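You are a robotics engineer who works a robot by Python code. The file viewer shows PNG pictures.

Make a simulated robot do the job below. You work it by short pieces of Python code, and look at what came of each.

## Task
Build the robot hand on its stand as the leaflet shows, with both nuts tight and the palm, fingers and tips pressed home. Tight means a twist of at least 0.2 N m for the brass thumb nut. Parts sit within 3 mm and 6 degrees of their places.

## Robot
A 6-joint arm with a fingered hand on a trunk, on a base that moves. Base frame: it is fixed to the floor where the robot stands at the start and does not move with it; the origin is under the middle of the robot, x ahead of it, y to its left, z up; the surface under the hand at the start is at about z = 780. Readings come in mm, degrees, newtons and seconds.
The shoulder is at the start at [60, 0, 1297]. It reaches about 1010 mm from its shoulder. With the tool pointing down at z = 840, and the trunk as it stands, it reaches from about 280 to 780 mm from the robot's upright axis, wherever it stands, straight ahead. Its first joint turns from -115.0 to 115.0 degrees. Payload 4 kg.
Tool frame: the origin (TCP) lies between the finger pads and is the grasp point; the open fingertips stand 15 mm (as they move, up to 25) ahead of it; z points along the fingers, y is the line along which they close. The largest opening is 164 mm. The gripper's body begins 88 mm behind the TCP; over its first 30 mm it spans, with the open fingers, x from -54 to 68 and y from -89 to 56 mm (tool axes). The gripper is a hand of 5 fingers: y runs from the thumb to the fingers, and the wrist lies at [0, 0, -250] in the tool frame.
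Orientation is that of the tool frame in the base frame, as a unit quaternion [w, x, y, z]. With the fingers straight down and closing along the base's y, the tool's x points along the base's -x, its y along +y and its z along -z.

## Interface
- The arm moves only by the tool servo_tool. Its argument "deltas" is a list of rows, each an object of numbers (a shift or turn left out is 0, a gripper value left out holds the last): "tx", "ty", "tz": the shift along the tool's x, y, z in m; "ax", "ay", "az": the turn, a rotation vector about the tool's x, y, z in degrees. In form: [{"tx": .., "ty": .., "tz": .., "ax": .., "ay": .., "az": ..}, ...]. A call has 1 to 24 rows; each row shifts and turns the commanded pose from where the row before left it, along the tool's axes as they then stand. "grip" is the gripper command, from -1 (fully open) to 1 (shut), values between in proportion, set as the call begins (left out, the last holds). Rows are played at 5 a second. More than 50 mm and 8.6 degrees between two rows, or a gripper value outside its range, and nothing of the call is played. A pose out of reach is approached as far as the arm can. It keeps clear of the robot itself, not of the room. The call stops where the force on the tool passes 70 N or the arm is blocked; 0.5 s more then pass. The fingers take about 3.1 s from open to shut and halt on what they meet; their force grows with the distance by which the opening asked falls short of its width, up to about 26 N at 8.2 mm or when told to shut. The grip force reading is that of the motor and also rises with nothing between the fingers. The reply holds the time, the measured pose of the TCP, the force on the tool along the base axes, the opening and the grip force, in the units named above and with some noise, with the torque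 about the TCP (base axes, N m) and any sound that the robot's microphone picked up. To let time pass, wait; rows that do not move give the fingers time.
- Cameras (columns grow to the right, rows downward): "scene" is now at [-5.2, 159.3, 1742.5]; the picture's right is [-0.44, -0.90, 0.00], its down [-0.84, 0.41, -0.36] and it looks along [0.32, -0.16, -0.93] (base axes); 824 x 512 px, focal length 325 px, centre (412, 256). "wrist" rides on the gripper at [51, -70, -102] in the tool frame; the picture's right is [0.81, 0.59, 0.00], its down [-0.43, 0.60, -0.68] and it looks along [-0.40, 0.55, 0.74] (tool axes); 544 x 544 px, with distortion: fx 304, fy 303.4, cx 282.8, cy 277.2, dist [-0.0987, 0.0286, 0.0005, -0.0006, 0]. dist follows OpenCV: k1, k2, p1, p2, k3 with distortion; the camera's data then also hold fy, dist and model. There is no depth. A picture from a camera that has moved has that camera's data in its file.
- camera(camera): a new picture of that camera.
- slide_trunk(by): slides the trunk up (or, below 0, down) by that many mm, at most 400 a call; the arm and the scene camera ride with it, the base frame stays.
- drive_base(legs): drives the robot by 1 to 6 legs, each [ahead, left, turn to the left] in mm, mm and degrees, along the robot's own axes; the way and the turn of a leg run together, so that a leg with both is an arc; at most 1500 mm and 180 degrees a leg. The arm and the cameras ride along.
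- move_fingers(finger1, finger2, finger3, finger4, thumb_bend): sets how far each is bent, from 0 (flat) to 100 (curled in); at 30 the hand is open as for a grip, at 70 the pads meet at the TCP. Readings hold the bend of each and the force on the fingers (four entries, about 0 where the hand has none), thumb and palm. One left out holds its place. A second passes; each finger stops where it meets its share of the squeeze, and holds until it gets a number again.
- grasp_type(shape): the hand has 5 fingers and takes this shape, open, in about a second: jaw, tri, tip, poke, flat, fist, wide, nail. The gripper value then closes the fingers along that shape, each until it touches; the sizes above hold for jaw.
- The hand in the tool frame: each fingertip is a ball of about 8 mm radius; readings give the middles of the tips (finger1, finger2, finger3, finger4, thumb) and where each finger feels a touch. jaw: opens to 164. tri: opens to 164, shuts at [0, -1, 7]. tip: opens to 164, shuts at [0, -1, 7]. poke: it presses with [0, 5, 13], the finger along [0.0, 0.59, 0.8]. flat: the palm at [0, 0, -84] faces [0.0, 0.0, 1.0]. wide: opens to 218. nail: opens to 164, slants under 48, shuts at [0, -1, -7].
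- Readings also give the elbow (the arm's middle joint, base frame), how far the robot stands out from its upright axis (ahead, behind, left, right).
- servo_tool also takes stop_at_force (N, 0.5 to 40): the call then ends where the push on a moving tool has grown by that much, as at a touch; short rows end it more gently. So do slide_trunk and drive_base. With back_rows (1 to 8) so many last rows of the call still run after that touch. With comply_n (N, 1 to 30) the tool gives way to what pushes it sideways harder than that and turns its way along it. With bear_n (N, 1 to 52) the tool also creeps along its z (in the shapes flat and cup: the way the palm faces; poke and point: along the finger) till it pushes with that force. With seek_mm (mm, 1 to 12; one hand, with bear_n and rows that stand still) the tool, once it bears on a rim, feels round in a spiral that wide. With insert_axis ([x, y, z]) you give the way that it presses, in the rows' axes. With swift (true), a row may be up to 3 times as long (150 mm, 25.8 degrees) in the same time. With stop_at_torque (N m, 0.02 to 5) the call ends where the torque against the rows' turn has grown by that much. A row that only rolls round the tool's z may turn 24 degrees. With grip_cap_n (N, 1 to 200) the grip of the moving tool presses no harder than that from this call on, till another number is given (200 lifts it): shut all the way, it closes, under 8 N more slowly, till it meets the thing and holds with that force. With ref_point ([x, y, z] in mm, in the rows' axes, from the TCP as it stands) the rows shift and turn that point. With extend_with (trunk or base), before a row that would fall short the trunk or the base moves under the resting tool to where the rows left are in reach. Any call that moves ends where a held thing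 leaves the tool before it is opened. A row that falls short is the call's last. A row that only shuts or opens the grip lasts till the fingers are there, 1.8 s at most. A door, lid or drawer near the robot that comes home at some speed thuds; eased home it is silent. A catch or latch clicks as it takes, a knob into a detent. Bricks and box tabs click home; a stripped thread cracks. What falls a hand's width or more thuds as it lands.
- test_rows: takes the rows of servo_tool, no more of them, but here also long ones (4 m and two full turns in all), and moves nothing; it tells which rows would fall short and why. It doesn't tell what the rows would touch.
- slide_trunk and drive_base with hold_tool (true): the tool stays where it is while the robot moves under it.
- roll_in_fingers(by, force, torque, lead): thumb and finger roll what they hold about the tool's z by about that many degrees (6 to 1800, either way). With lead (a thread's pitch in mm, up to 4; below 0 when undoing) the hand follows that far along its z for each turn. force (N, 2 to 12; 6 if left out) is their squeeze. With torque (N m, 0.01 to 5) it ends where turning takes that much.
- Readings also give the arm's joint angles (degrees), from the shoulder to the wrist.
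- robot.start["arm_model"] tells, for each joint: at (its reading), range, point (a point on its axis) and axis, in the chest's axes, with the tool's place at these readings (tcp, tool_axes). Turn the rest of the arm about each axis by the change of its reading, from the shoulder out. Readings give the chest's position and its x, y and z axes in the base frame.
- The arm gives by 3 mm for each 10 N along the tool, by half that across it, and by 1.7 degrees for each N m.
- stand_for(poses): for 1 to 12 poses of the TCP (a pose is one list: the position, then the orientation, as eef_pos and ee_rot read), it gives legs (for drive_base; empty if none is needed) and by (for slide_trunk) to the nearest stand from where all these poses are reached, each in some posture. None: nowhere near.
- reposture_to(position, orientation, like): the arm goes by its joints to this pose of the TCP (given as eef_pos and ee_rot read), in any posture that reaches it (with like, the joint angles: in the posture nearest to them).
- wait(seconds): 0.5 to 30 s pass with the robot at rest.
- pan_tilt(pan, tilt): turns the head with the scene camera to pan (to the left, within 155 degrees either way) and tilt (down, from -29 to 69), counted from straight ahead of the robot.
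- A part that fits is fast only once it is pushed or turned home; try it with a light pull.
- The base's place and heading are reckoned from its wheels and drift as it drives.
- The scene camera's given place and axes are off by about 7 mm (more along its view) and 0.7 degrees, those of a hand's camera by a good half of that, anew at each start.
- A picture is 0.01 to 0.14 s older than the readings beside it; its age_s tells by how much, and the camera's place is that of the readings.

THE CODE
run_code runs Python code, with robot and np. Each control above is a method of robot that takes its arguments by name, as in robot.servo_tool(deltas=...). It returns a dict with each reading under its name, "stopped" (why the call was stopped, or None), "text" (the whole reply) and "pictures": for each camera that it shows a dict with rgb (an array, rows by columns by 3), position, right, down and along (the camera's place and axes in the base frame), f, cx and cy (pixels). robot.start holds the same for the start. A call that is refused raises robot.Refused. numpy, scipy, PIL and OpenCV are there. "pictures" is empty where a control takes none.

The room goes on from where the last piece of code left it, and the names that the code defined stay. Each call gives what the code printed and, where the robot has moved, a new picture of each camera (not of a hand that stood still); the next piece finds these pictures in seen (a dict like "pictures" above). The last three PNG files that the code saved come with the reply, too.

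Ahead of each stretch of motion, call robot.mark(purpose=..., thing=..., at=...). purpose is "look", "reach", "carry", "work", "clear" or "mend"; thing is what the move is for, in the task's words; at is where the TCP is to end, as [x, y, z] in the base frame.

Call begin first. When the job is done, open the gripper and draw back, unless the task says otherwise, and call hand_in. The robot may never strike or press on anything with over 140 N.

Request:
begin()

```text
The code runs in /workdir/runs/start0.
time: 0.0
eef_pos: [438.6, -275.9, 1059.6]
ee_rot: [-0.001, 0.001, 1.0, 0.0]
ft_force: [-0.4, 0.5, 0.6]
torque: [0.0, 0.01, -0.01]
opening: 164.2
gripper_force: 0.1
shape: jaw
bend: [30.0, 30.0, 30.0, 30.0, 30.0]
finger forces: [0.0, 0.1, 0.0, 0.0, 0.0, 0.0]
fingertips: [[85.2, -27.7, 6.9], [52.7, 72.3, 6.8], [-52.5, 72.6, 7.2], [-85.5, -28.2, 8.0], [0.8, -89.7, 6.7]]
joint angles: [36.1, 24.9, 0.0, 116.1, 0.0, 39.0, -126.1]
elbow: [210.9, -112.5, 1597.9]
trunk travel left (down, up): [-825.0, 165.0]
robot x, y, heading: [1.1, -1.0, -0.3]
stands out: [536.0, 308.0, 308.0, 375.0]
chest position: [1.6, -0.4, 1296.3]
chest axes: [[1.0, 0.0, -0.0011], [0.0, 1.0, 0.0002], [0.0011, -0.0002, 1.0]]
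head pan, tilt: [-26.0, 68.8]
at 0 s; pictures: scene, wrist
```

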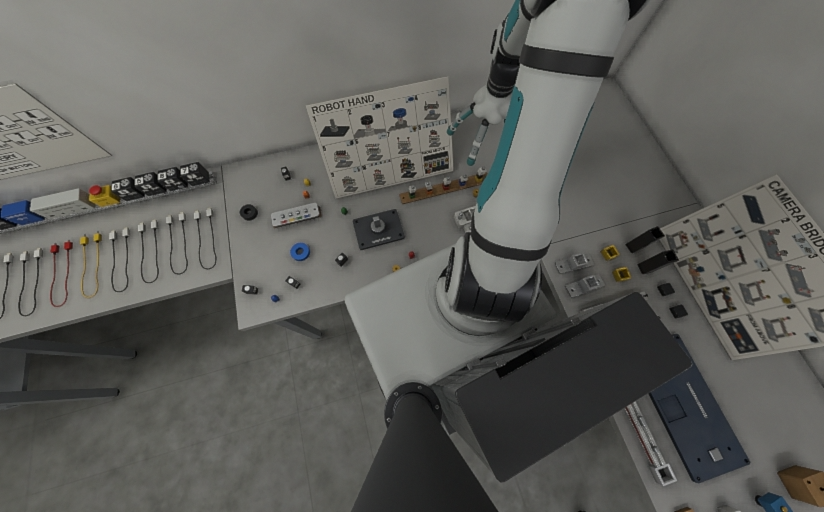

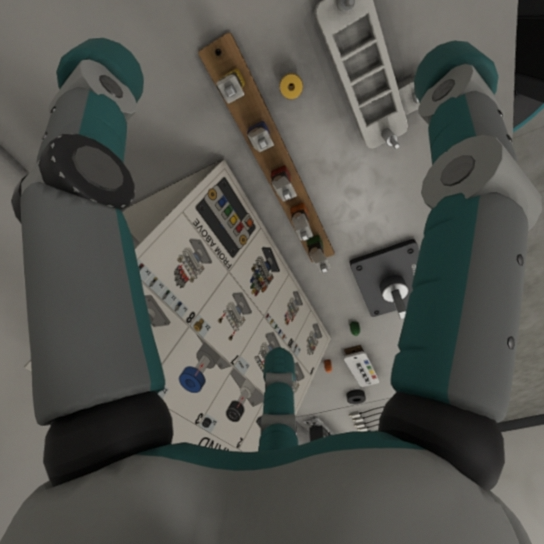

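```python
import numpy as np, cv2
from PIL import Image
print(robot.start.keys())
for k,v in robot.start.items():
    if k not in('pictures','text'): print(k,v)
P=robot.start['pictures']
for k in P:
    print(k,{a:(b if a!='rgb' else b.shape) for a,b in P[k].items()})
def crop(img,box,s,name):
    im=Image.fromarray(img).crop(box); im=im.resize((int(im.width*s),int(im.height*s)),Image.BICUBIC); im.save(name)
crop(P['scene']['rgb'],(295,65,475,205),6,'a.png')
crop(P['scene']['rgb'],(220,150,500,330),4,'b.png')
```

```text
dict_keys(['stopped', 'text', 'time', 'eef_pos', 'ee_rot', 'ft_force', 'torque', 'opening', 'gripper_force', 'shape', 'bend', 'finger forces', 'fingertips', 'joint angles', 'elbow', 'trunk travel left (down, up)', 'robot x, y, heading', 'stands out', 'chest position', 'chest axes', 'head pan, tilt', 'pictures', 'arm_model'])
stopped None
time 0.0
eef_pos [438.6, -275.9, 1059.6]
ee_rot [-0.001, 0.001, 1.0, 0.0]
ft_force [-0.4, 0.5, 0.6]
torque [0.0, 0.01, -0.01]
opening 164.2
gripper_force 0.1
shape jaw
bend [30.0, 30.0, 30.0, 30.0, 30.0]
finger forces [0.0, 0.1, 0.0, 0.0, 0.0, 0.0]
fingertips [[85.2, -27.7, 6.9], [52.7, 72.3, 6.8], [-52.5, 72.6, 7.2], [-85.5, -28.2, 8.0], [0.8, -89.7, 6.7]]
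joint angles [36.1, 24.9, 0.0, 116.1, 0.0, 39.0, -126.1]
elbow [210.9, -112.5, 1597.9]
trunk travel left (down, up) [-825.0, 165.0]
robot x, y, heading [1.1, -1.0, -0.3]
stands out [536.0, 308.0, 308.0, 375.0]
chest position [1.6, -0.4, 1296.3]
chest axes [[1.0, 0.0, -0.0011], [0.0, 1.0, 0.0002], [0.0011, -0.0002, 1.0]]
head pan, tilt [-26.0, 68.8]
arm_model {'at': [36.14, 24.94, 0.0, 116.11, -0.01, 38.95, -126.13], 'range': [[-112.0, 112.0], [-18.0, 155.0], [0.0, 0.0], [2.0, 147.0], [-164.0, 164.0], [-81.0, 81.0], [-172.0, 172.0]], 'point': [[58.7, 0.2, -99.6], [58.6, 0.3, 0.4], [94.6, -26.0, 96.4], [207.0, -108.3, 304.0], [297.2, -174.1, 228.0], [436.9, -276.1, 14.4], [437.0, -276.1, -55.6]], 'axis': [[0.0011, -0.0002, -1.0], [0.5898, 0.8076, 0.0005], [0.0, 0.0, 0.0], [0.5898, 0.8076, 0.0005], [0.5085, -0.3709, -0.7771], [0.5897, 0.8076, 0.0004], [0.001, -0.0002, -1.0]], 'slides': [False, False, False, False, False, False, False], 'tcp': [437.2, -276.1, -235.6], 'tool_axes': [[-1.0, 0.0, -0.001], [0.0, 1.0, -0.0002], [0.001, -0.0002, -1.0]]}
scene {'position': array([  -5.2,  159.3, 1742.5]), 'right': array([-4.38e-01, -8.99e-01,  3.00e-04]), 'down': array([-0.8383,  0.4083, -0.3614]), 'along': array([ 0.3248, -0.1585, -0.9324]), 'f': 325.1, 'cx': 412.0, 'cy': 256.0, 'age_s': 0.02, 'rgb': (512, 824, 3)}
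wrist {'position': array([ 388.5, -346.5, 1160.6]), 'right': array([-0.8084,  0.5886,  0.0018]), 'down': array([0.4343, 0.5945, 0.6767]), 'along': array([ 0.3972,  0.5479, -0.7363]), 'f': 304.0, 'cx': 282.8, 'cy': 277.2, 'fy': 303.4, 'dist': array([-0.0987,  0.0286,  0.0005, -0.0006,  0.    ]), 'model': 'radial', 'age_s': 0.038, 'rgb': (544, 544, 3)}
at 0 s; pictures: a.png, b.png
```

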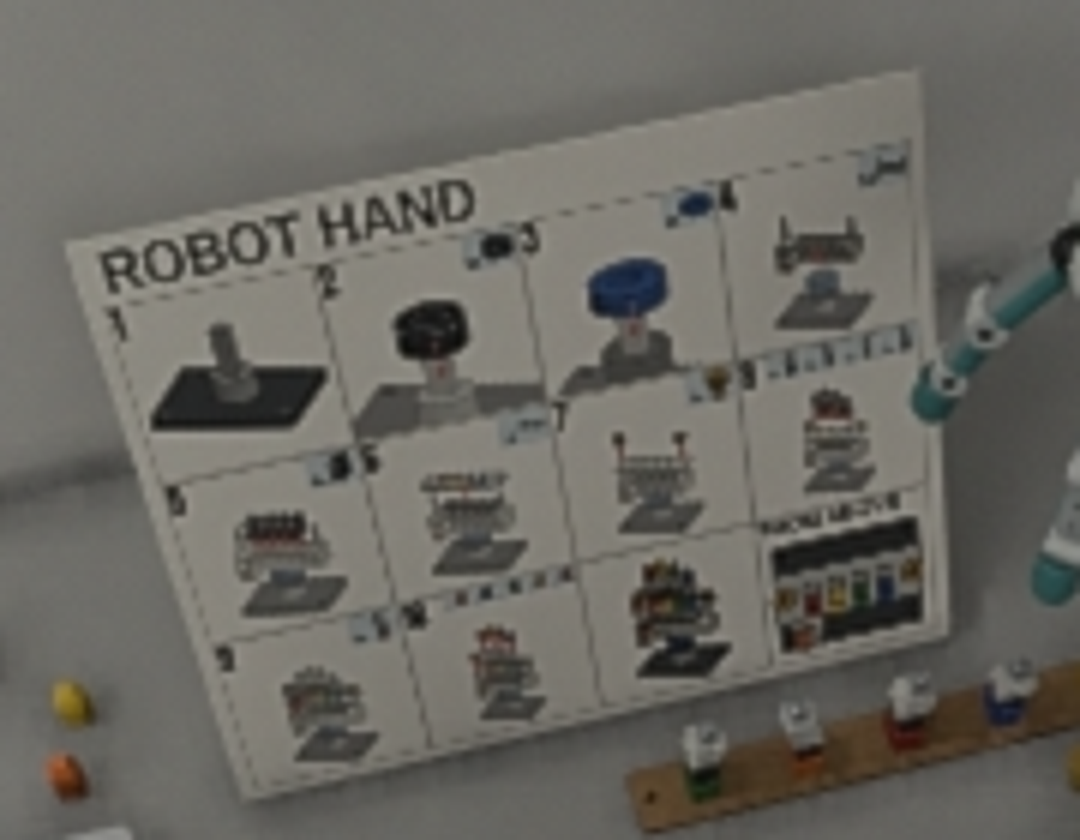

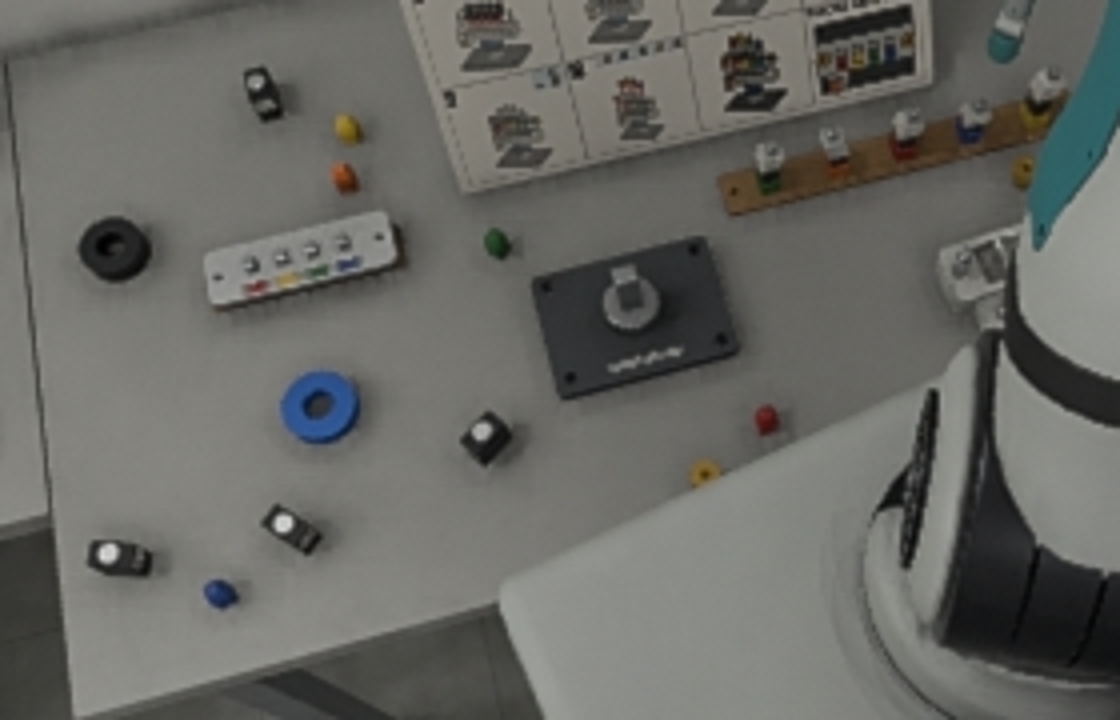

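```python
from scipy.spatial.transform import Rotation as Rot
import time
def q2R(q): return Rot.from_quat([q[1],q[2],q[3],q[0]]).as_matrix()
def R2q(R):
    x,y,z,w=Rot.from_matrix(R).as_quat(); return [w,x,y,z]
def camM(c):
    M=np.stack([c['right'],c['down'],c['along']],1).astype(float)
    u,s,vt=np.linalg.svd(M); return u@vt
def Kd(c):
    K=np.array([[c['f'],0,c['cx']],[0,c.get('fy',c['f']),c['cy']],[0,0,1.]]); d=np.array(c.get('dist',np.zeros(5)),float); return K,d
def ray(c,uv):
    K,d=Kd(c); p=cv2.undistortPointsIter(np.array(uv,float).reshape(-1,1,2),K,d,None,None,(3,50,1e-9)).reshape(-1,2)
    r=np.c_[p,np.ones(len(p))]@camM(c).T
    return r/np.linalg.norm(r,axis=1,keepdims=True)
def onz(c,uv,z):
    r=ray(c,uv); o=np.array(c['position'],float); t=(z-o[2])/r[:,2]; X=o+r*t[:,None]
    return X[0] if np.ndim(uv)==1 else X
def proj(c,X):
    K,d=Kd(c); X0=np.array(X,float); X=X0.reshape(-1,3); Y=(X-np.array(c['position']))@camM(c)
    x=Y[:,0]/Y[:,2]; y=Y[:,1]/Y[:,2]; r2=x*x+y*y; k=1+d[0]*r2+d[1]*r2*r2+d[4]*r2**3
    xd=x*k+2*d[2]*x*y+d[3]*(r2+2*x*x); yd=y*k+d[2]*(r2+2*y*y)+2*d[3]*x*y
    o=np.c_[K[0,0]*xd+K[0,2],K[1,1]*yd+K[1,2]]
    return o[0] if X0.ndim==1 else o
def tri(obs):
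    A=np.zeros((3,3));b=np.zeros(3)
    for c,uv in obs:
        r=ray(c,uv)[0]; M=np.eye(3)-np.outer(r,r); A+=M; b+=M@np.array(c['position'])
    X=np.linalg.solve(A,b); return X,[np.round(proj(c,X)-np.array(uv),1) for c,uv in obs]
def snap(cam,n=4):
    L=[robot.camera(camera=cam)['pictures'][cam] for i in range(n)]
    c=dict(L[-1]); c['rgb']=np.clip(np.mean([l['rgb'].astype(float) for l in L],0)+.5,0,255).astype(np.uint8)
    for k in('position','right','down','along'): c[k]=np.mean([l[k] for l in L],0)
    return c
def gain(img,g=None):
    f=img.astype(float); 
    if g is None: g=240/np.percentile(f,99.5)
    return np.clip(f*g,0,255).astype(np.uint8)
def zoom(c,box,s,name,g=None,grid=True):
    img=c['rgb'] if isinstance(c,dict) else c
    x0,y0,x1,y1=box
    sub=gain(img[y0:y1,x0:x1],g)
    im=cv2.resize(sub,None,fx=s,fy=s,interpolation=cv2.INTER_CUBIC)
    if grid:
        st=10 if (x1-x0)<160 else (20 if (x1-x0)<320 else 50)
        for u in range((x0//st+1)*st,x1,st):
            X=int((u-x0+.5)*s); cv2.line(im,(X,0),(X,8),(255,0,0),1); cv2.putText(im,str(u),(X-12,20),0,.38,(255,0,0),1)
        for v in range((y0//st+1)*st,y1,st):
            Y=int((v-y0+.5)*s); cv2.line(im,(0,Y),(8,Y),(255,0,0),1); cv2.putText(im,str(v),(10,Y+4),0,.38,(255,0,0),1)
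    if name: Image.fromarray(im).save(name)
    return im
S0=snap('scene',8); W0=snap('wrist',8)
print(S0['position'],W0['position'])
zoom(W0,(100,140,400,470),3.4,'a.png')
zoom(W0,(180,0,460,290),3.6,'b.png')
zoom(S0,(295,65,475,205),6,'c.png')
pts={'stand':(378,225),'blacknut':(248,212),'blue':(300,251),'cover':(296,215),'m1':(286,173),'m2':(342,259),'m3':(293,282),'m4':(250,290),'ty':(307,182),'to':(306,194),'tg':(344,211),'tr':(411,255),'tb':(275,298),'nut1':(396,268),'nut2':(476,193),'rack0':(403,198),'palm':(463,217),'leafBL':(336,198),'leafBR':(453,171),'tabFL':(239,329),'tabBL':(221,165)}
for k,v in pts.items(): print(k,onz(S0,v,785).round(0))
```

```text
[  -5.2  159.3 1742.5] [ 388.5 -346.5 1160.6]
stand [475.  49. 785.]
blacknut [709. 419. 785.]
blue [499. 309. 785.]
cover [628. 279. 785.]
m1 [802. 257. 785.]
m2 [416. 199. 785.]
m3 [411. 362. 785.]
m4 [444. 487. 785.]
ty [735. 203. 785.]
to [690. 222. 785.]
tg [573. 130. 785.]
tr [333.  -2. 785.]
tb [387. 426. 785.]
nut1 [314.  59. 785.]
nut2 [ 440. -301.  785.]
rack0 [531. -68. 785.]
palm [ 379. -216.  785.]
leafBL [631. 136. 785.]
leafBR [ 553. -273.  785.]
tabFL [344. 548. 785.]
tabBL [935. 453. 785.]
at 0 s; pictures: a.png, b.png, c.png
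```

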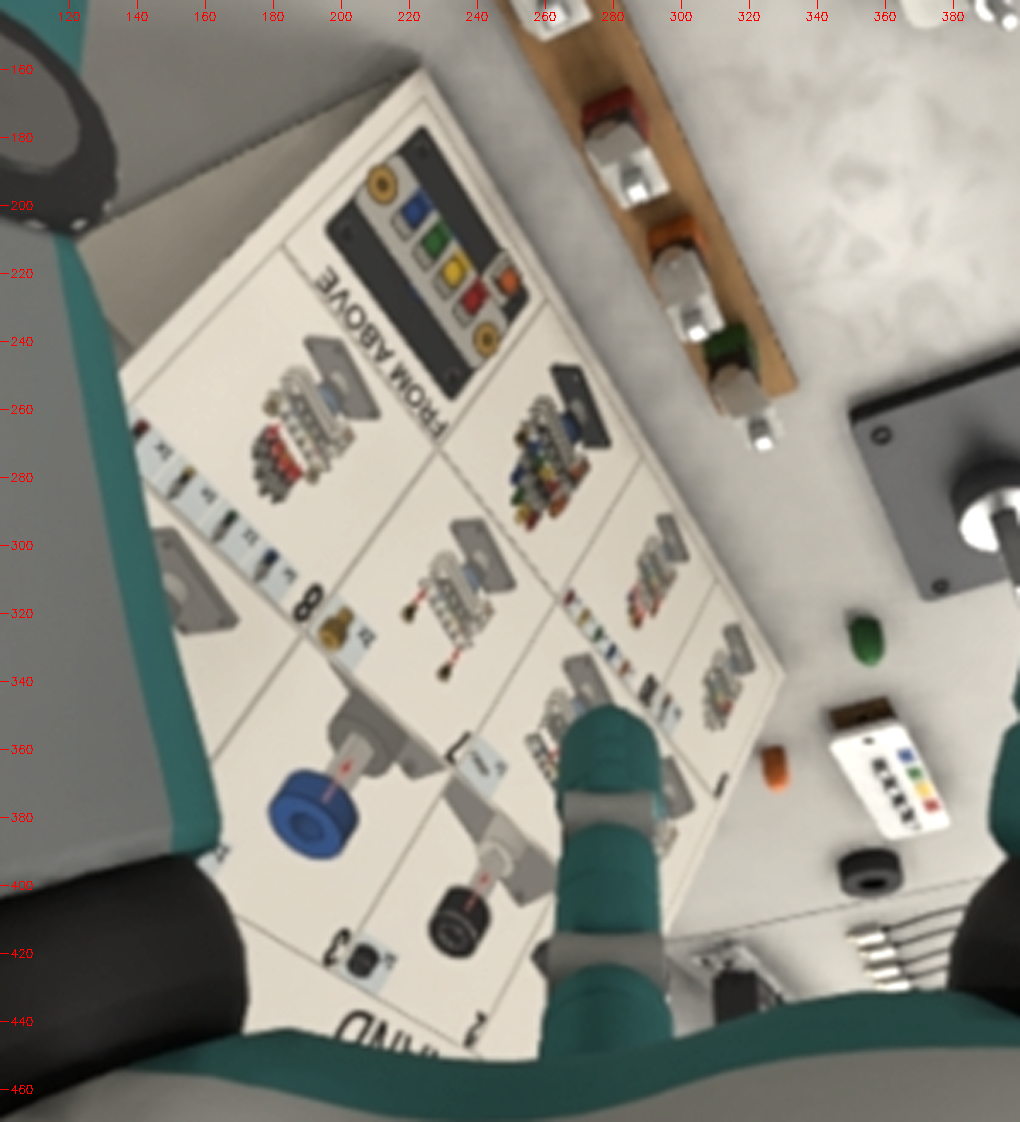

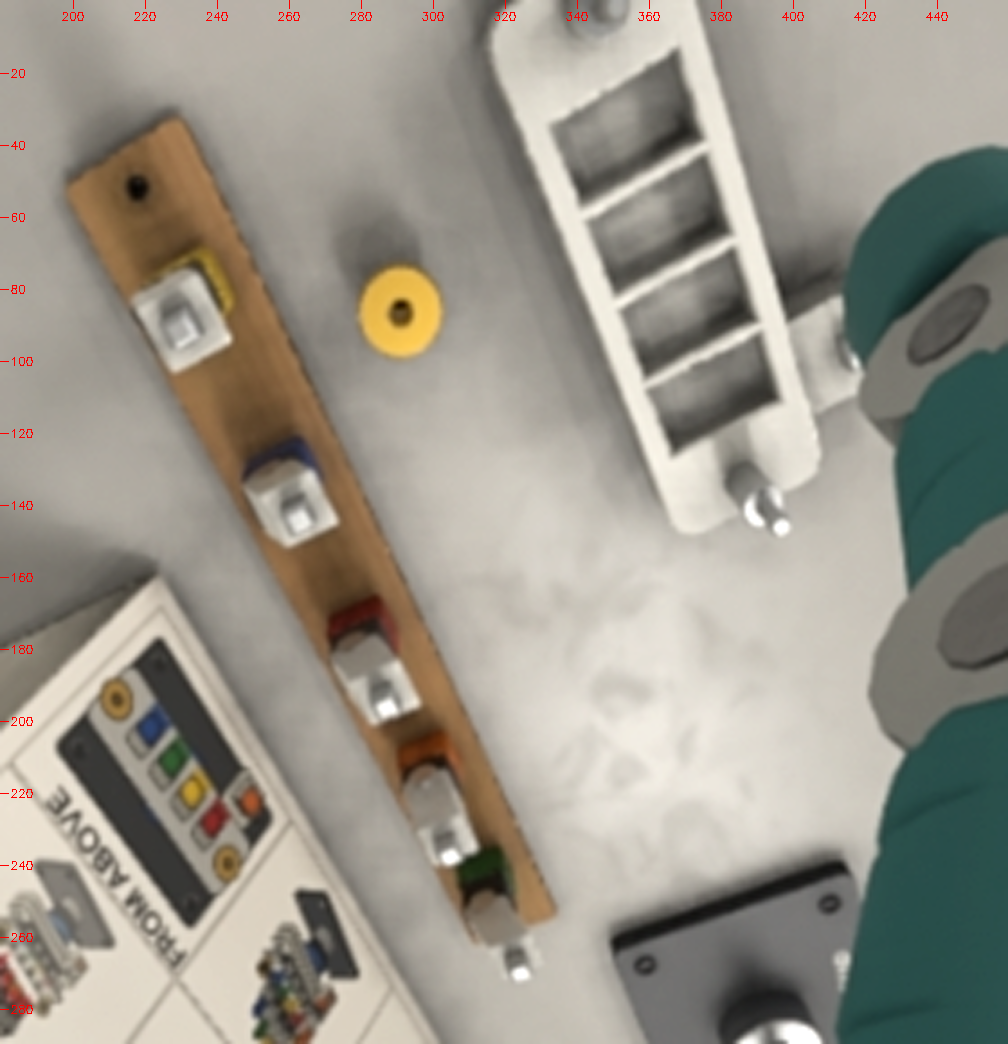

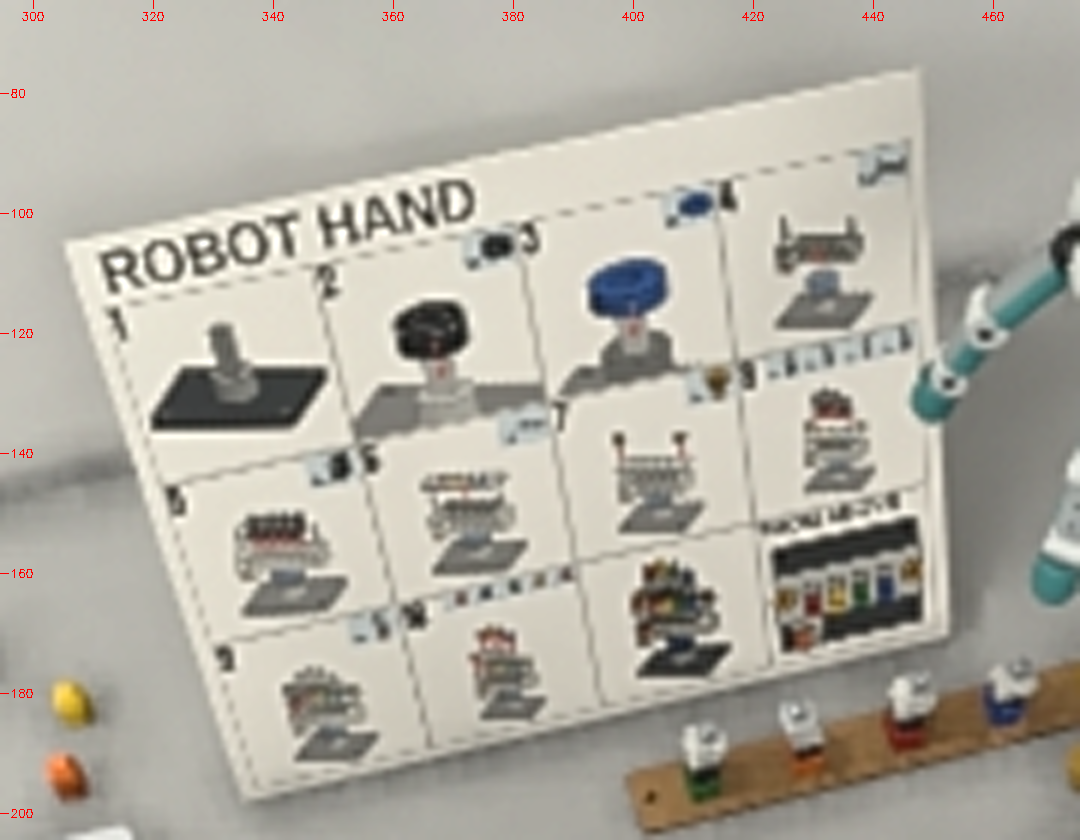

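```python
from scipy.optimize import least_squares
obs={'BL':(335.5,198),'BR':(452.8,170.5),'TR':(447.5,75.5),'TL':(305,104.5)}
def leaf(p):
    BL=np.array([p[0],p[1],781.]); u=np.array([np.sin(p[2]),-np.cos(p[2]),0]); n=np.array([np.cos(p[2]),np.sin(p[2]),0])
    v=n*np.cos(p[3])+np.array([0,0,1])*np.sin(p[3])
    return BL,u,v,p[4],p[5]
def res(p):
    BL,u,v,w,h=leaf(p)
    X=np.array([BL,BL+u*w,BL+u*w+v*h,BL+v*h])
    return (proj(S0,X)-np.array([obs[k] for k in('BL','BR','TR','TL')])).ravel()
r=least_squares(res,[630,136,-.19,1.0,416,300]); print(r.x,np.degrees(r.x[2:4]),r.fun.round(1))
LF=leaf(r.x)
print(proj(W0,LF[0]),proj(W0,LF[0]+LF[1]*LF[3]))
print(tri([(S0,obs['BR']),(W0,(223.5,160))]),tri([(S0,obs['BL']),(W0,(330,337))]))
def rect(c,O,u,v,w,h,s,name=None,g=None):
    a,b=np.meshgrid(np.arange(int(w*s))/s,np.arange(int(h*s))/s)
    X=O+a[...,None]*u+b[...,None]*v
    uv=proj(c,X.reshape(-1,3)).reshape(a.shape+(2,)).astype(np.float32)
    im=cv2.remap(c['rgb'],uv[...,0],uv[...,1],cv2.INTER_CUBIC)
    im=gain(im,g)
    if name: Image.fromarray(im).save(name)
    return im
BL,u,v,w,h=LF
rect(W0,BL+v*(h+10)-u*10,u,-v,w+20,h+20,2.8,'a.png');
```

```text
[ 6.34453640e+02  1.37788444e+02 -1.83392805e-01  1.05543319e+00
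  4.20269165e+02  3.01840632e+02] [-10.50763373  60.47186735] [-0.1  0.  -0.   0.   0.  -0.1  0.1  0. ]
[323.00211249 341.91075656] [208.67998813 168.26432916]
(array([ 540.07954501, -270.99115106,  793.12164642]), [array([1.7, 2.2]), array([-4. ,  6.7])]) (array([623.426711  , 137.06554945, 781.70311622]), [array([1.2, 2.4]), array([-2.6,  3.2])])
at 0 s; pictures: a.png
```

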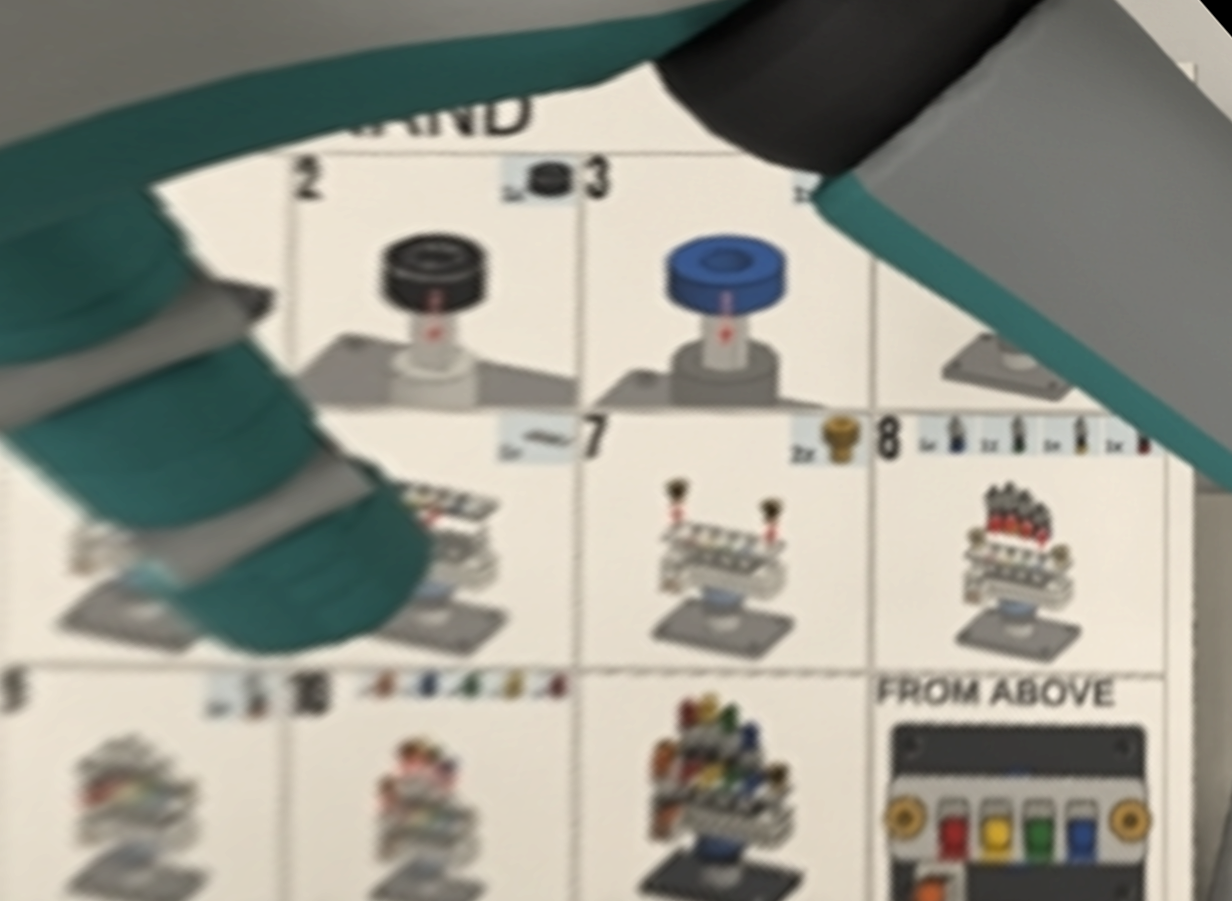

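```python
TH=np.radians(-10.5); XP=np.array([np.cos(TH),np.sin(TH),0]); YP=np.array([-np.sin(TH),np.cos(TH),0]); ZP=np.array([0,0,1.])
def tf(X): return np.array([np.dot(X,XP),np.dot(X,YP),X[2]])
def Rdown(yaw):  # yaw: heading (deg, base) of tool y
    a=np.radians(yaw); y=np.array([np.cos(a),np.sin(a),0]); z=np.array([0,0,-1.]); return np.stack([np.cross(y,z),y,z],1)
for k,v in pts.items(): print(k,tf(onz(S0,v,785)).round(0))
print('leg foot',onz(S0,(321,334),0),tf(onz(S0,(321,334),0)),'leg top',tf(onz(S0,(283,322),400)))
print('stool',onz(S0,(135,355),0),onz(S0,(118,393),0))
for z in (1100,1150,1200): print('chest',z,onz(S0,(345,298),z),onz(S0,(388,398),z))
q=R2q(Rdown(-10.5))
poses=[[709,419,800]+q,[802,257,800]+q,[314,59,795]+q,[440,-301,795]+q,[444,487,800]+q,[475,49,1050]+q,[802,257,900]+q,[314,59,900]+q]
print(robot.stand_for(poses=poses))
zoom(S0,(180,250,460,450),4,'a.png');
```

```text
stand [458. 135. 785.]
blacknut [621. 541. 785.]
blue [435. 395. 785.]
cover [567. 389. 785.]
m1 [742. 399. 785.]
m2 [372. 271. 785.]
m3 [338. 431. 785.]
m4 [348. 560. 785.]
ty [685. 334. 785.]
to [638. 344. 785.]
tg [539. 232. 785.]
tr [328.  59. 785.]
tb [303. 490. 785.]
nut1 [298. 115. 785.]
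nut2 [ 488. -216.  785.]
rack0 [535.  30. 785.]
palm [ 412. -143.  785.]
leafBL [596. 249. 785.]
leafBR [ 594. -168.  785.]
tabFL [238. 602. 785.]
tabBL [837. 616. 785.]
leg foot [415.81588862 485.9828326    0.        ] [320.28967625 553.62143211   0.        ] leg top [328.43482345 604.42418419 400.        ]
stool [ 734.59412507 1382.2232555     0.        ] [5.85197946e+02 1.48673804e+03 2.27373675e-13]
chest 1100 [ 196.0800883   211.46647981 1100.        ] [ -10.52267856  210.08703776 1100.        ]
chest 1150 [ 180.4162682   207.40683157 1150.        ] [ -10.10846233  206.1347391  1150.        ]
chest 1200 [ 164.7524481   203.34718334 1200.        ] [  -9.6942461   202.18244044 1200.        ]
{'stopped': None, 'text': 'legs: [[150.0, 225.0, 0.0]]\nby: 100.0', 'legs': [[150.0, 225.0, 0.0]], 'by': 100.0, 'pictures': {}}
at 0 s; pictures: scene, wrist, a.png
```

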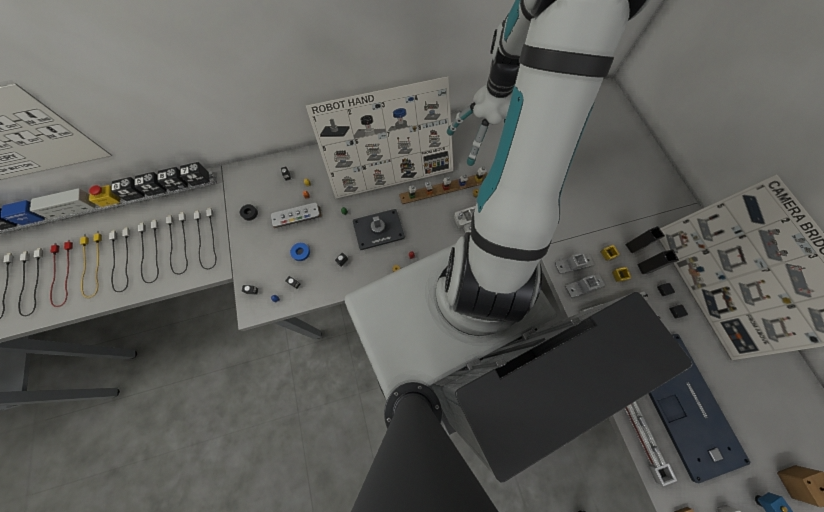

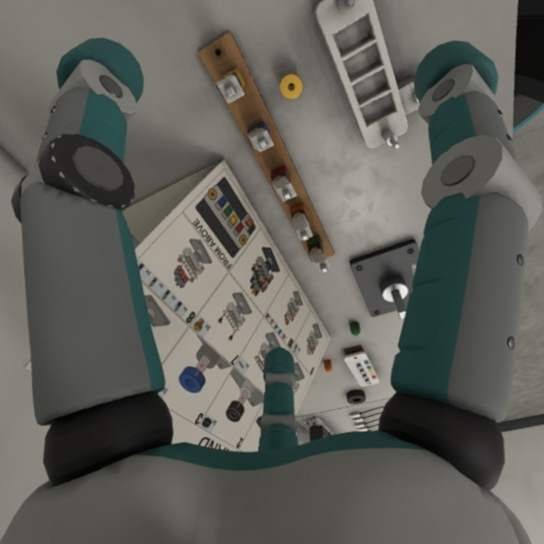

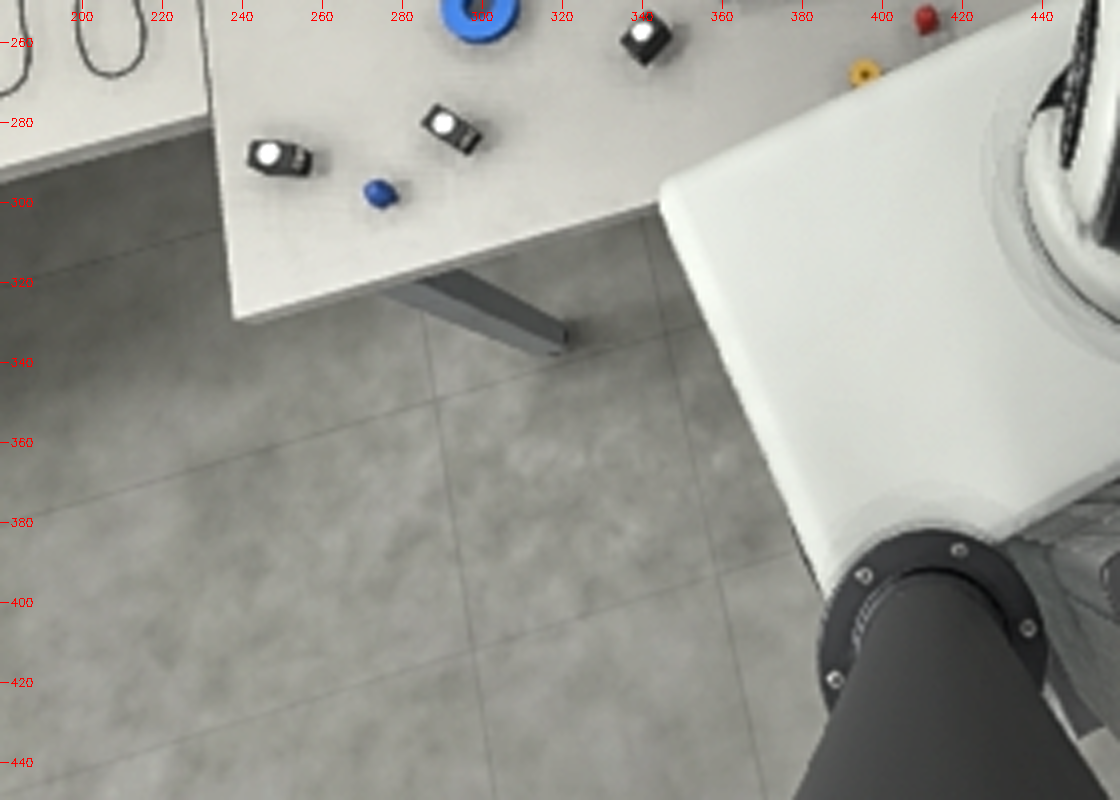

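```python
AM=robot.start['arm_model']
def fk(qs):
    R=np.eye(3);t=np.zeros(3)
    for i in range(7):
        ax=np.array(AM['axis'][i],float)
        if np.linalg.norm(ax)<.5: continue
        Ri=Rot.from_rotvec(ax/np.linalg.norm(ax)*np.radians(qs[i]-AM['at'][i])).as_matrix(); p=np.array(AM['point'][i])
        t=t+R@(p-Ri@p); R=R@Ri
    return R@np.array(AM['tcp'])+t, R@np.array(AM['tool_axes']).T
IDX=[0,1,3,4,5,6]
def ik(p,Rw,chest,head,q0=None):
    C=Rot.from_euler('z',head,degrees=True).as_matrix()
    pl=C.T@(np.array(p)-np.array(chest)); Rl=C.T@Rw
    lo=np.array([AM['range'][i][0] for i in IDX]);hi=np.array([AM['range'][i][1] for i in IDX])
    def f(x):
        qs=np.zeros(7); qs[IDX]=x; a,b=fk(qs); return np.r_[a-pl,Rot.from_matrix(b@Rl.T).as_rotvec()*300]
    x0=np.array([0,30,100,0,50,0.]) if q0 is None else q0
    r=least_squares(f,x0,bounds=(lo,hi)); return r.x,np.linalg.norm(r.fun)
for (bx,by_,dz) in [(0,190,0),(0,190,-80),(15,190,-80),(15,190,-150)]:
    ch=XP*bx+YP*by_+ZP*(1296+dz); print('base',bx,by_,dz,ch.round(0))
    for ps in poses:
        x,e=ik(ps[:3],Rdown(-10.5),ch,-10.5); print('  ',ps[:3],x.round(0),round(e,1))
```

```text
base 0 190 0 [  35.  187. 1296.]
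   [709, 419, 800] [-32.  81.  55.   0.  44.  32.] 0.0
   [802, 257, 800] [-17.  95.  26.   0.  59.  17.] 0.0
   [314, 59, 795] [ 17.  59. 137.   0. -16. -17.] 0.0
   [440, -301, 795] [ 43.  72.  77.  -0.  31. -43.] 0.0
   [444, 487, 800] [-52.  61. 104.   0.  15.  52.] 0.0
   [475, 49, 1050] [  8.  19. 128.   0.  33.  -8.] 0.0
   [802, 257, 900] [-17.  77.  45.   0.  57.  17.] 0.0
   [314, 59, 900] [ 17.  37. 147.   0.  -4. -18.] 2.8
base 0 190 -80 [  35.  187. 1216.]
   [709, 419, 800] [-32.  70.  64.   0.  46.  32.] 0.0
   [802, 257, 800] [-17.  80.  43.   0.  57.  17.] 0.0
   [314, 59, 795] [ 17.  42. 145.   0.  -8. -17.] 0.0
   [440, -301, 795] [ 43.  61.  84.  -0.  35. -43.] 0.0
   [444, 487, 800] [-52.  49. 110.   0.  20.  52.] 0.0
   [475, 49, 1050] [  8.   9. 127.  -0.  45.  -8.] 0.0
   [802, 257, 900] [-17.  68.  51.   0.  61.  17.] 0.0
   [314, 59, 900] [ 17.  21. 147.  -0.  15. -17.] 26.7
base 15 190 -80 [  49.  184. 1216.]
   [709, 419, 800] [-33.  68.  68.   0.  44.  33.] 0.0
   [802, 257, 800] [-17.  77.  50.   0.  53.  17.] 0.0
   [314, 59, 795] [ 18.  43. 147.   0. -10. -19.] 1.5
   [440, -301, 795] [ 44.  60.  87.  -0.  33. -44.] 0.0
   [444, 487, 800] [-53.  49. 112.   0.  19.  53.] 0.0
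   [475, 49, 1050] [  8.   7. 129.  -0.  44.  -8.] 0.0
   [802, 257, 900] [-17.  65.  57.   0.  58.  17.] 0.0
   [314, 59, 900] [ 18.  22. 147.  -0.  16. -18.] 37.4
base 15 190 -150 [  49.  184. 1146.]
   [709, 419, 800] [-33.  60.  73.   0.  48.  33.] 0.0
   [802, 257, 800] [-17.  68.  56.   0.  56.  17.] 0.0
   [314, 59, 795] [ 18.  29. 147.  -0.   8. -18.] 28.8
   [440, -301, 795] [ 44.  51.  91.  -0.  38. -44.] 0.0
   [444, 487, 800] [-53.  39. 116.   0.  26.  53.] 0.0
   [475, 49, 1050] [  8.  -1. 126.  -0.  55.  -8.] 0.0
   [802, 257, 900] [-17.  59.  58.   0.  63.  17.] 0.0
   [314, 59, 900] [ 18.   6. 147.  -0.  32. -18.] 44.1
at 0 s; pictures: none, as the robot has not moved
```

```python
from scipy.spatial.transform import Slerp
ST={'last':robot.start}
def upd(r):
    if 'eef_pos' in r: ST['last']=r
    return r
def pose():
    r=ST['last']; return np.array(r['eef_pos'],float),q2R(r['ee_rot'])
def show(r=None):
    r=r or ST['last']
    print('t',r['time'],'pos',r['eef_pos'],"tf",tf(np.array(r['eef_pos'])).round(1),'q',r['ee_rot'],'F',r['ft_force'],'T',r['torque'],'open',r['opening'],'gf',r['gripper_force'],'ff',r['finger forces'],'stopped',r['stopped'])
def Wd(x,y,z): return XP*x+YP*y+ZP*z
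def mkrows(poses,p0=None,R0=None):
    if p0 is None: p0,R0=pose()
    rows=[]
    for p,R in poses:
        t=R0.T@(p-p0)/1000; a=Rot.from_matrix(R0.T@R).as_rotvec(degrees=True)
        rows.append(dict(tx=float(t[0]),ty=float(t[1]),tz=float(t[2]),ax=float(a[0]),ay=float(a[1]),az=float(a[2]))); p0,R0=p,R
    return rows
def path(wps,R1=None,step=40,astep=7.5,blend=40,rot_span=(0,1),p0=None,R0=None,nmin=1,ease=True):
    if p0 is None: p0,R0=pose()
    if R1 is None: R1=R0
    V=[p0]+[np.array(w,float) for w in wps]; pts_=[V[0]]
    for i in range(1,len(V)-1):
        a=V[i-1]-V[i]; b=V[i+1]-V[i]; la=np.linalg.norm(a); lb=np.linalg.norm(b)
        if la<1e-6 or lb<1e-6: continue
        ra=min(blend,la*.5); rb=min(blend,lb*.5); A=V[i]+a/la*ra; B=V[i]+b/lb*rb
        for t in np.linspace(0,1,12): pts_.append((1-t)**2*A+2*t*(1-t)*V[i]+t*t*B)
    pts_.append(V[-1]); pts_=np.array(pts_)
    s=np.r_[0,np.cumsum(np.linalg.norm(np.diff(pts_,axis=0),axis=1)+1e-9)]; L=s[-1]
    rv=Rot.from_matrix(R0.T@R1).as_rotvec(); ang=np.degrees(np.linalg.norm(rv))
    for n in range(nmin,80):
        w=np.ones(n)
        if ease and n>=4: w[0]=w[-1]=.45
        if ease and n>=7: w[1]=w[-2]=.8; w[0]=w[-1]=.35
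        f=np.cumsum(w)/w.sum(); g=np.clip((f-rot_span[0])/(rot_span[1]-rot_span[0]),0,1)
        if np.diff(np.r_[0,f]).max()*L<=step and np.diff(np.r_[0,g]).max()*ang<=astep: break
    return [(np.array([np.interp(fi*L,s,pts_[:,k]) for k in range(3)]),R0@Rot.from_rotvec(rv*gi).as_matrix()) for fi,gi in zip(f,g)]
def play(poses,hold=0,**kw):
    rows=mkrows(poses)+[{} if False else dict(tx=0.) for i in range(hold)]
    r=None
    while rows:
        r=upd(robot.servo_tool(deltas=rows[:24],**kw)); rows=rows[24:]
        if r['stopped']: break
    return r
def go(wps,R1=None,step=40,astep=7.5,blend=40,rot_span=(0,1),hold=0,nmin=1,**kw):
    r=play(path(wps,R1,step,astep,blend,rot_span,nmin=nmin),hold,**kw); show(r); return r
def mark(purpose,thing,at): robot.mark(purpose=purpose,thing=thing,at=[float(round(a,1)) for a in at])
def snapw(n=4):
    L=[robot.camera(camera='wrist') for i in range(n)]
    cs=[l['pictures']['wrist'] for l in L]
    c=dict(cs[-1]); c['rgb']=np.clip(np.mean([l['rgb'].astype(float) for l in cs],0)+.5,0,255).astype(np.uint8)
    for k in('position','right','down','along'): c[k]=np.mean([l[k] for l in cs],0)
    c['reads']=[{k:v for k,v in l.items() if k not in('pictures',)} for l in L]
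    return c
w=snapw(3); print(w['reads'][0]); print(w['reads'][1])
CAMT=np.array([51,-70,-102.])
# look pose: camera looks along x'
camaz=np.degrees(np.arctan2(.40,.55))
Rl=Rot.from_rotvec(-YP*np.radians(22)).as_matrix()@Rdown(-10.5+camaz)
print(Rl@np.array([-.4,.55,.74]), tf(Rl@np.array([-.4,.55,.74])))
pl=Wd(455,-65,1030)-Rl@CAMT; print(pl,tf(pl))
BL,u,v,w_,h=LF; nrm=np.cross(u,v); nrm*=np.sign(nrm[2])
for t in robot.start['fingertips']: print(np.dot(pl+Rl@np.array(t)-BL,nrm).round(0),end=' ')
ps=path([pl],Rl); print(len(ps))
print(min(np.dot(p+R@np.array(t)-BL,nrm) for p,R in ps for t in robot.start['fingertips']))
print(robot.test_rows(deltas=mkrows(ps))['text'])
```

```text
{'stopped': None, 'text': 'taken', 'taken': ''}
{'stopped': None, 'text': 'taken', 'taken': ''}
[ 0.89256151 -0.1654265  -0.43135603] [ 9.07762072e-01  2.85152867e-17 -4.31356026e-01]
[ 552.04946035 -168.49806057  967.8712805 ] [573.51167372 -65.07352146 967.8712805 ]
154.0 92.0 53.0 91.0 154.0 11
52.62124519256338
every row is in reach
fingertips at the last pose, as now bent (base frame): [[497.0, -106.0, 935.0], [595.0, -89.0, 973.0], [636.0, -184.0, 996.0], [564.0, -258.0, 973.0], [478.0, -209.0, 935.0]]
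at 0 s; pictures: scene, wrist
```

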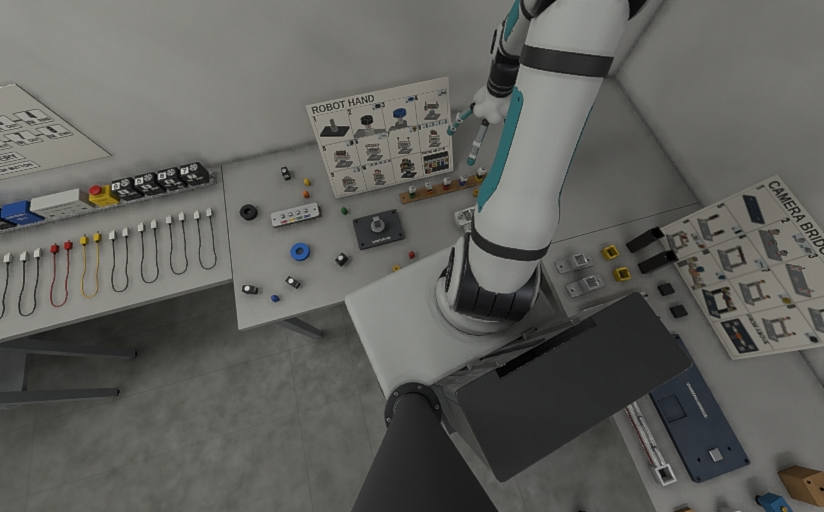

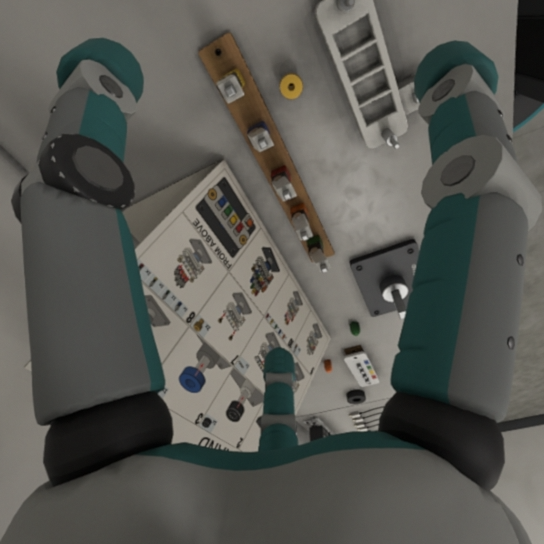

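```python
mark('look','leaflet',pl)
go([pl],Rl)
W1=snapw(6)
def leafrect(c,u0,u1,v0,v1,s,name):
    BL,u,v,w_,h=LF
    return rect(c,BL+v*v1+u*u0,u,-v,u1-u0,v1-v0,s,name)
leafrect(W1,180,440,-10,290,4,'a.png');
```

```text
t 3.4 pos [550.6, -167.6, 969.4] tf [571.9 -64.5 969.4] q [0.177, 0.521, 0.832, 0.07] F [0.0, -0.7, 0.4] T [-0.02, 0.0, 0.01] open 164.2 gf 0.0 ff [0.0, 0.1, 0.1, 0.0, 0.1, 0.0] stopped None
at 3 s; pictures: scene, wrist, a.png
```

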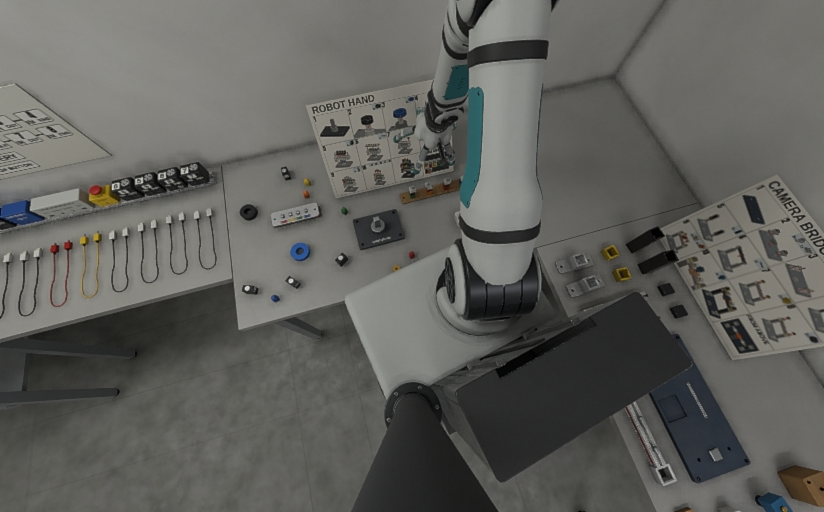

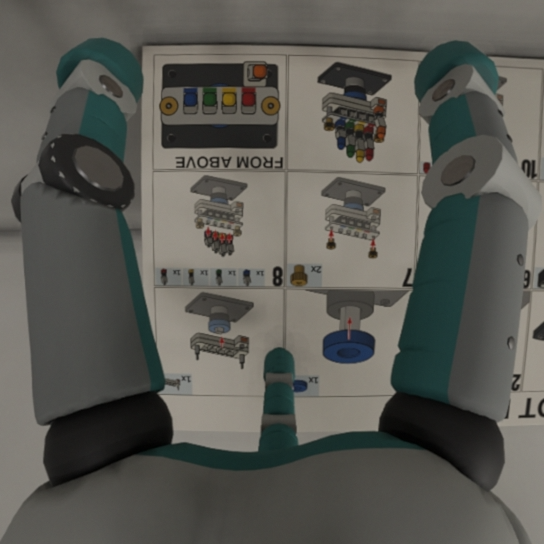

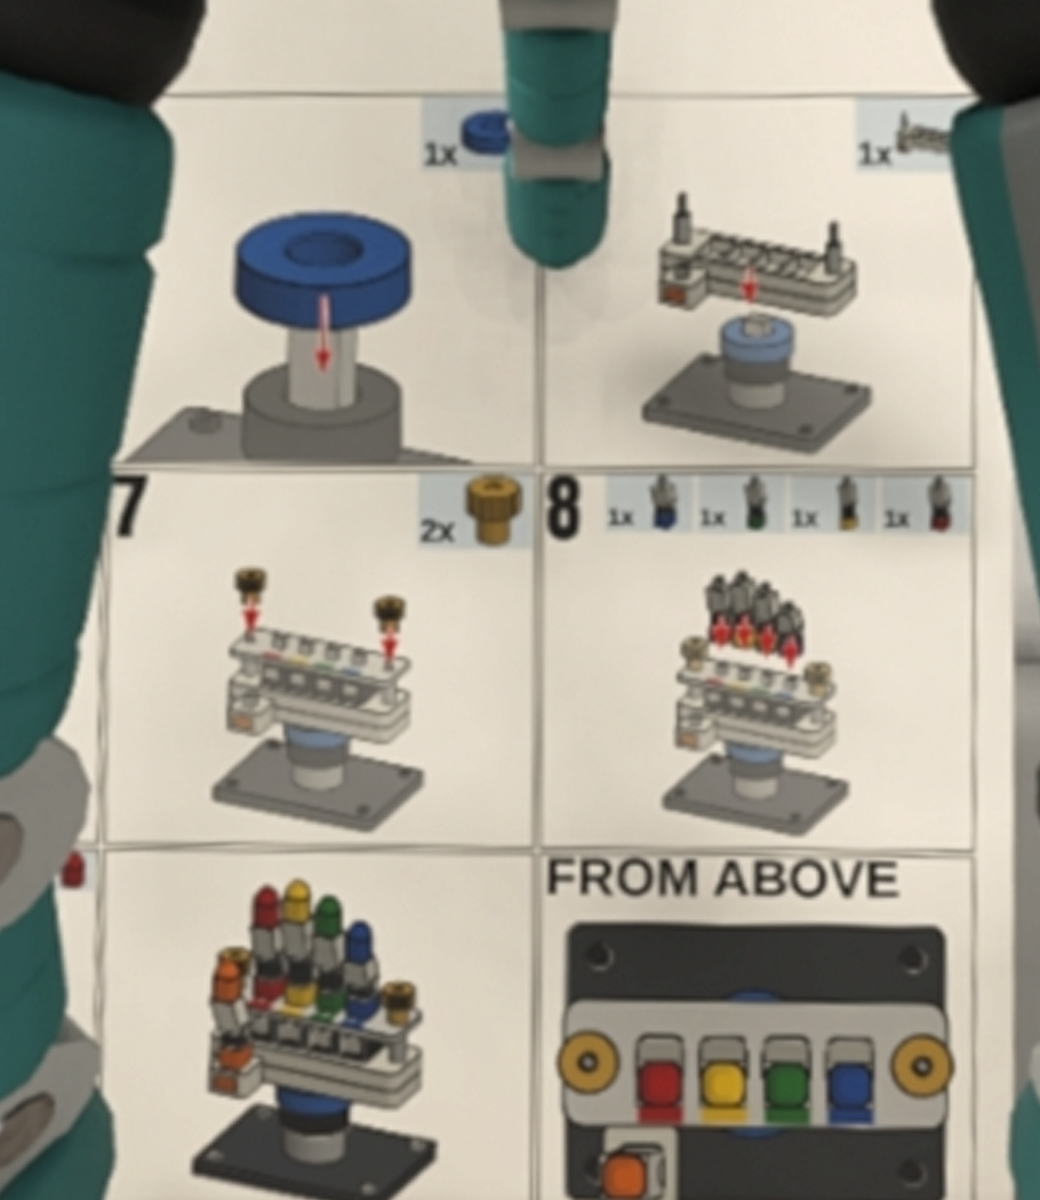

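```python
def cell(c,box,s,name=None):
    im=zoom(c,box,s,None,grid=False)[::-1,::-1]
    im=cv2.addWeighted(im,1.8,cv2.GaussianBlur(im,(0,0),s*1.0),-.8,0)
    if name: Image.fromarray(im.copy()).save(name)
    return im
cell(W1,(150,50,410,175),5.5,'a.png'); cell(W1,(150,170,410,292),5.5,'b.png'); cell(W1,(150,288,290,398),7,'c.png');
```

```text
at 3 s; pictures: a.png, b.png, c.png
```

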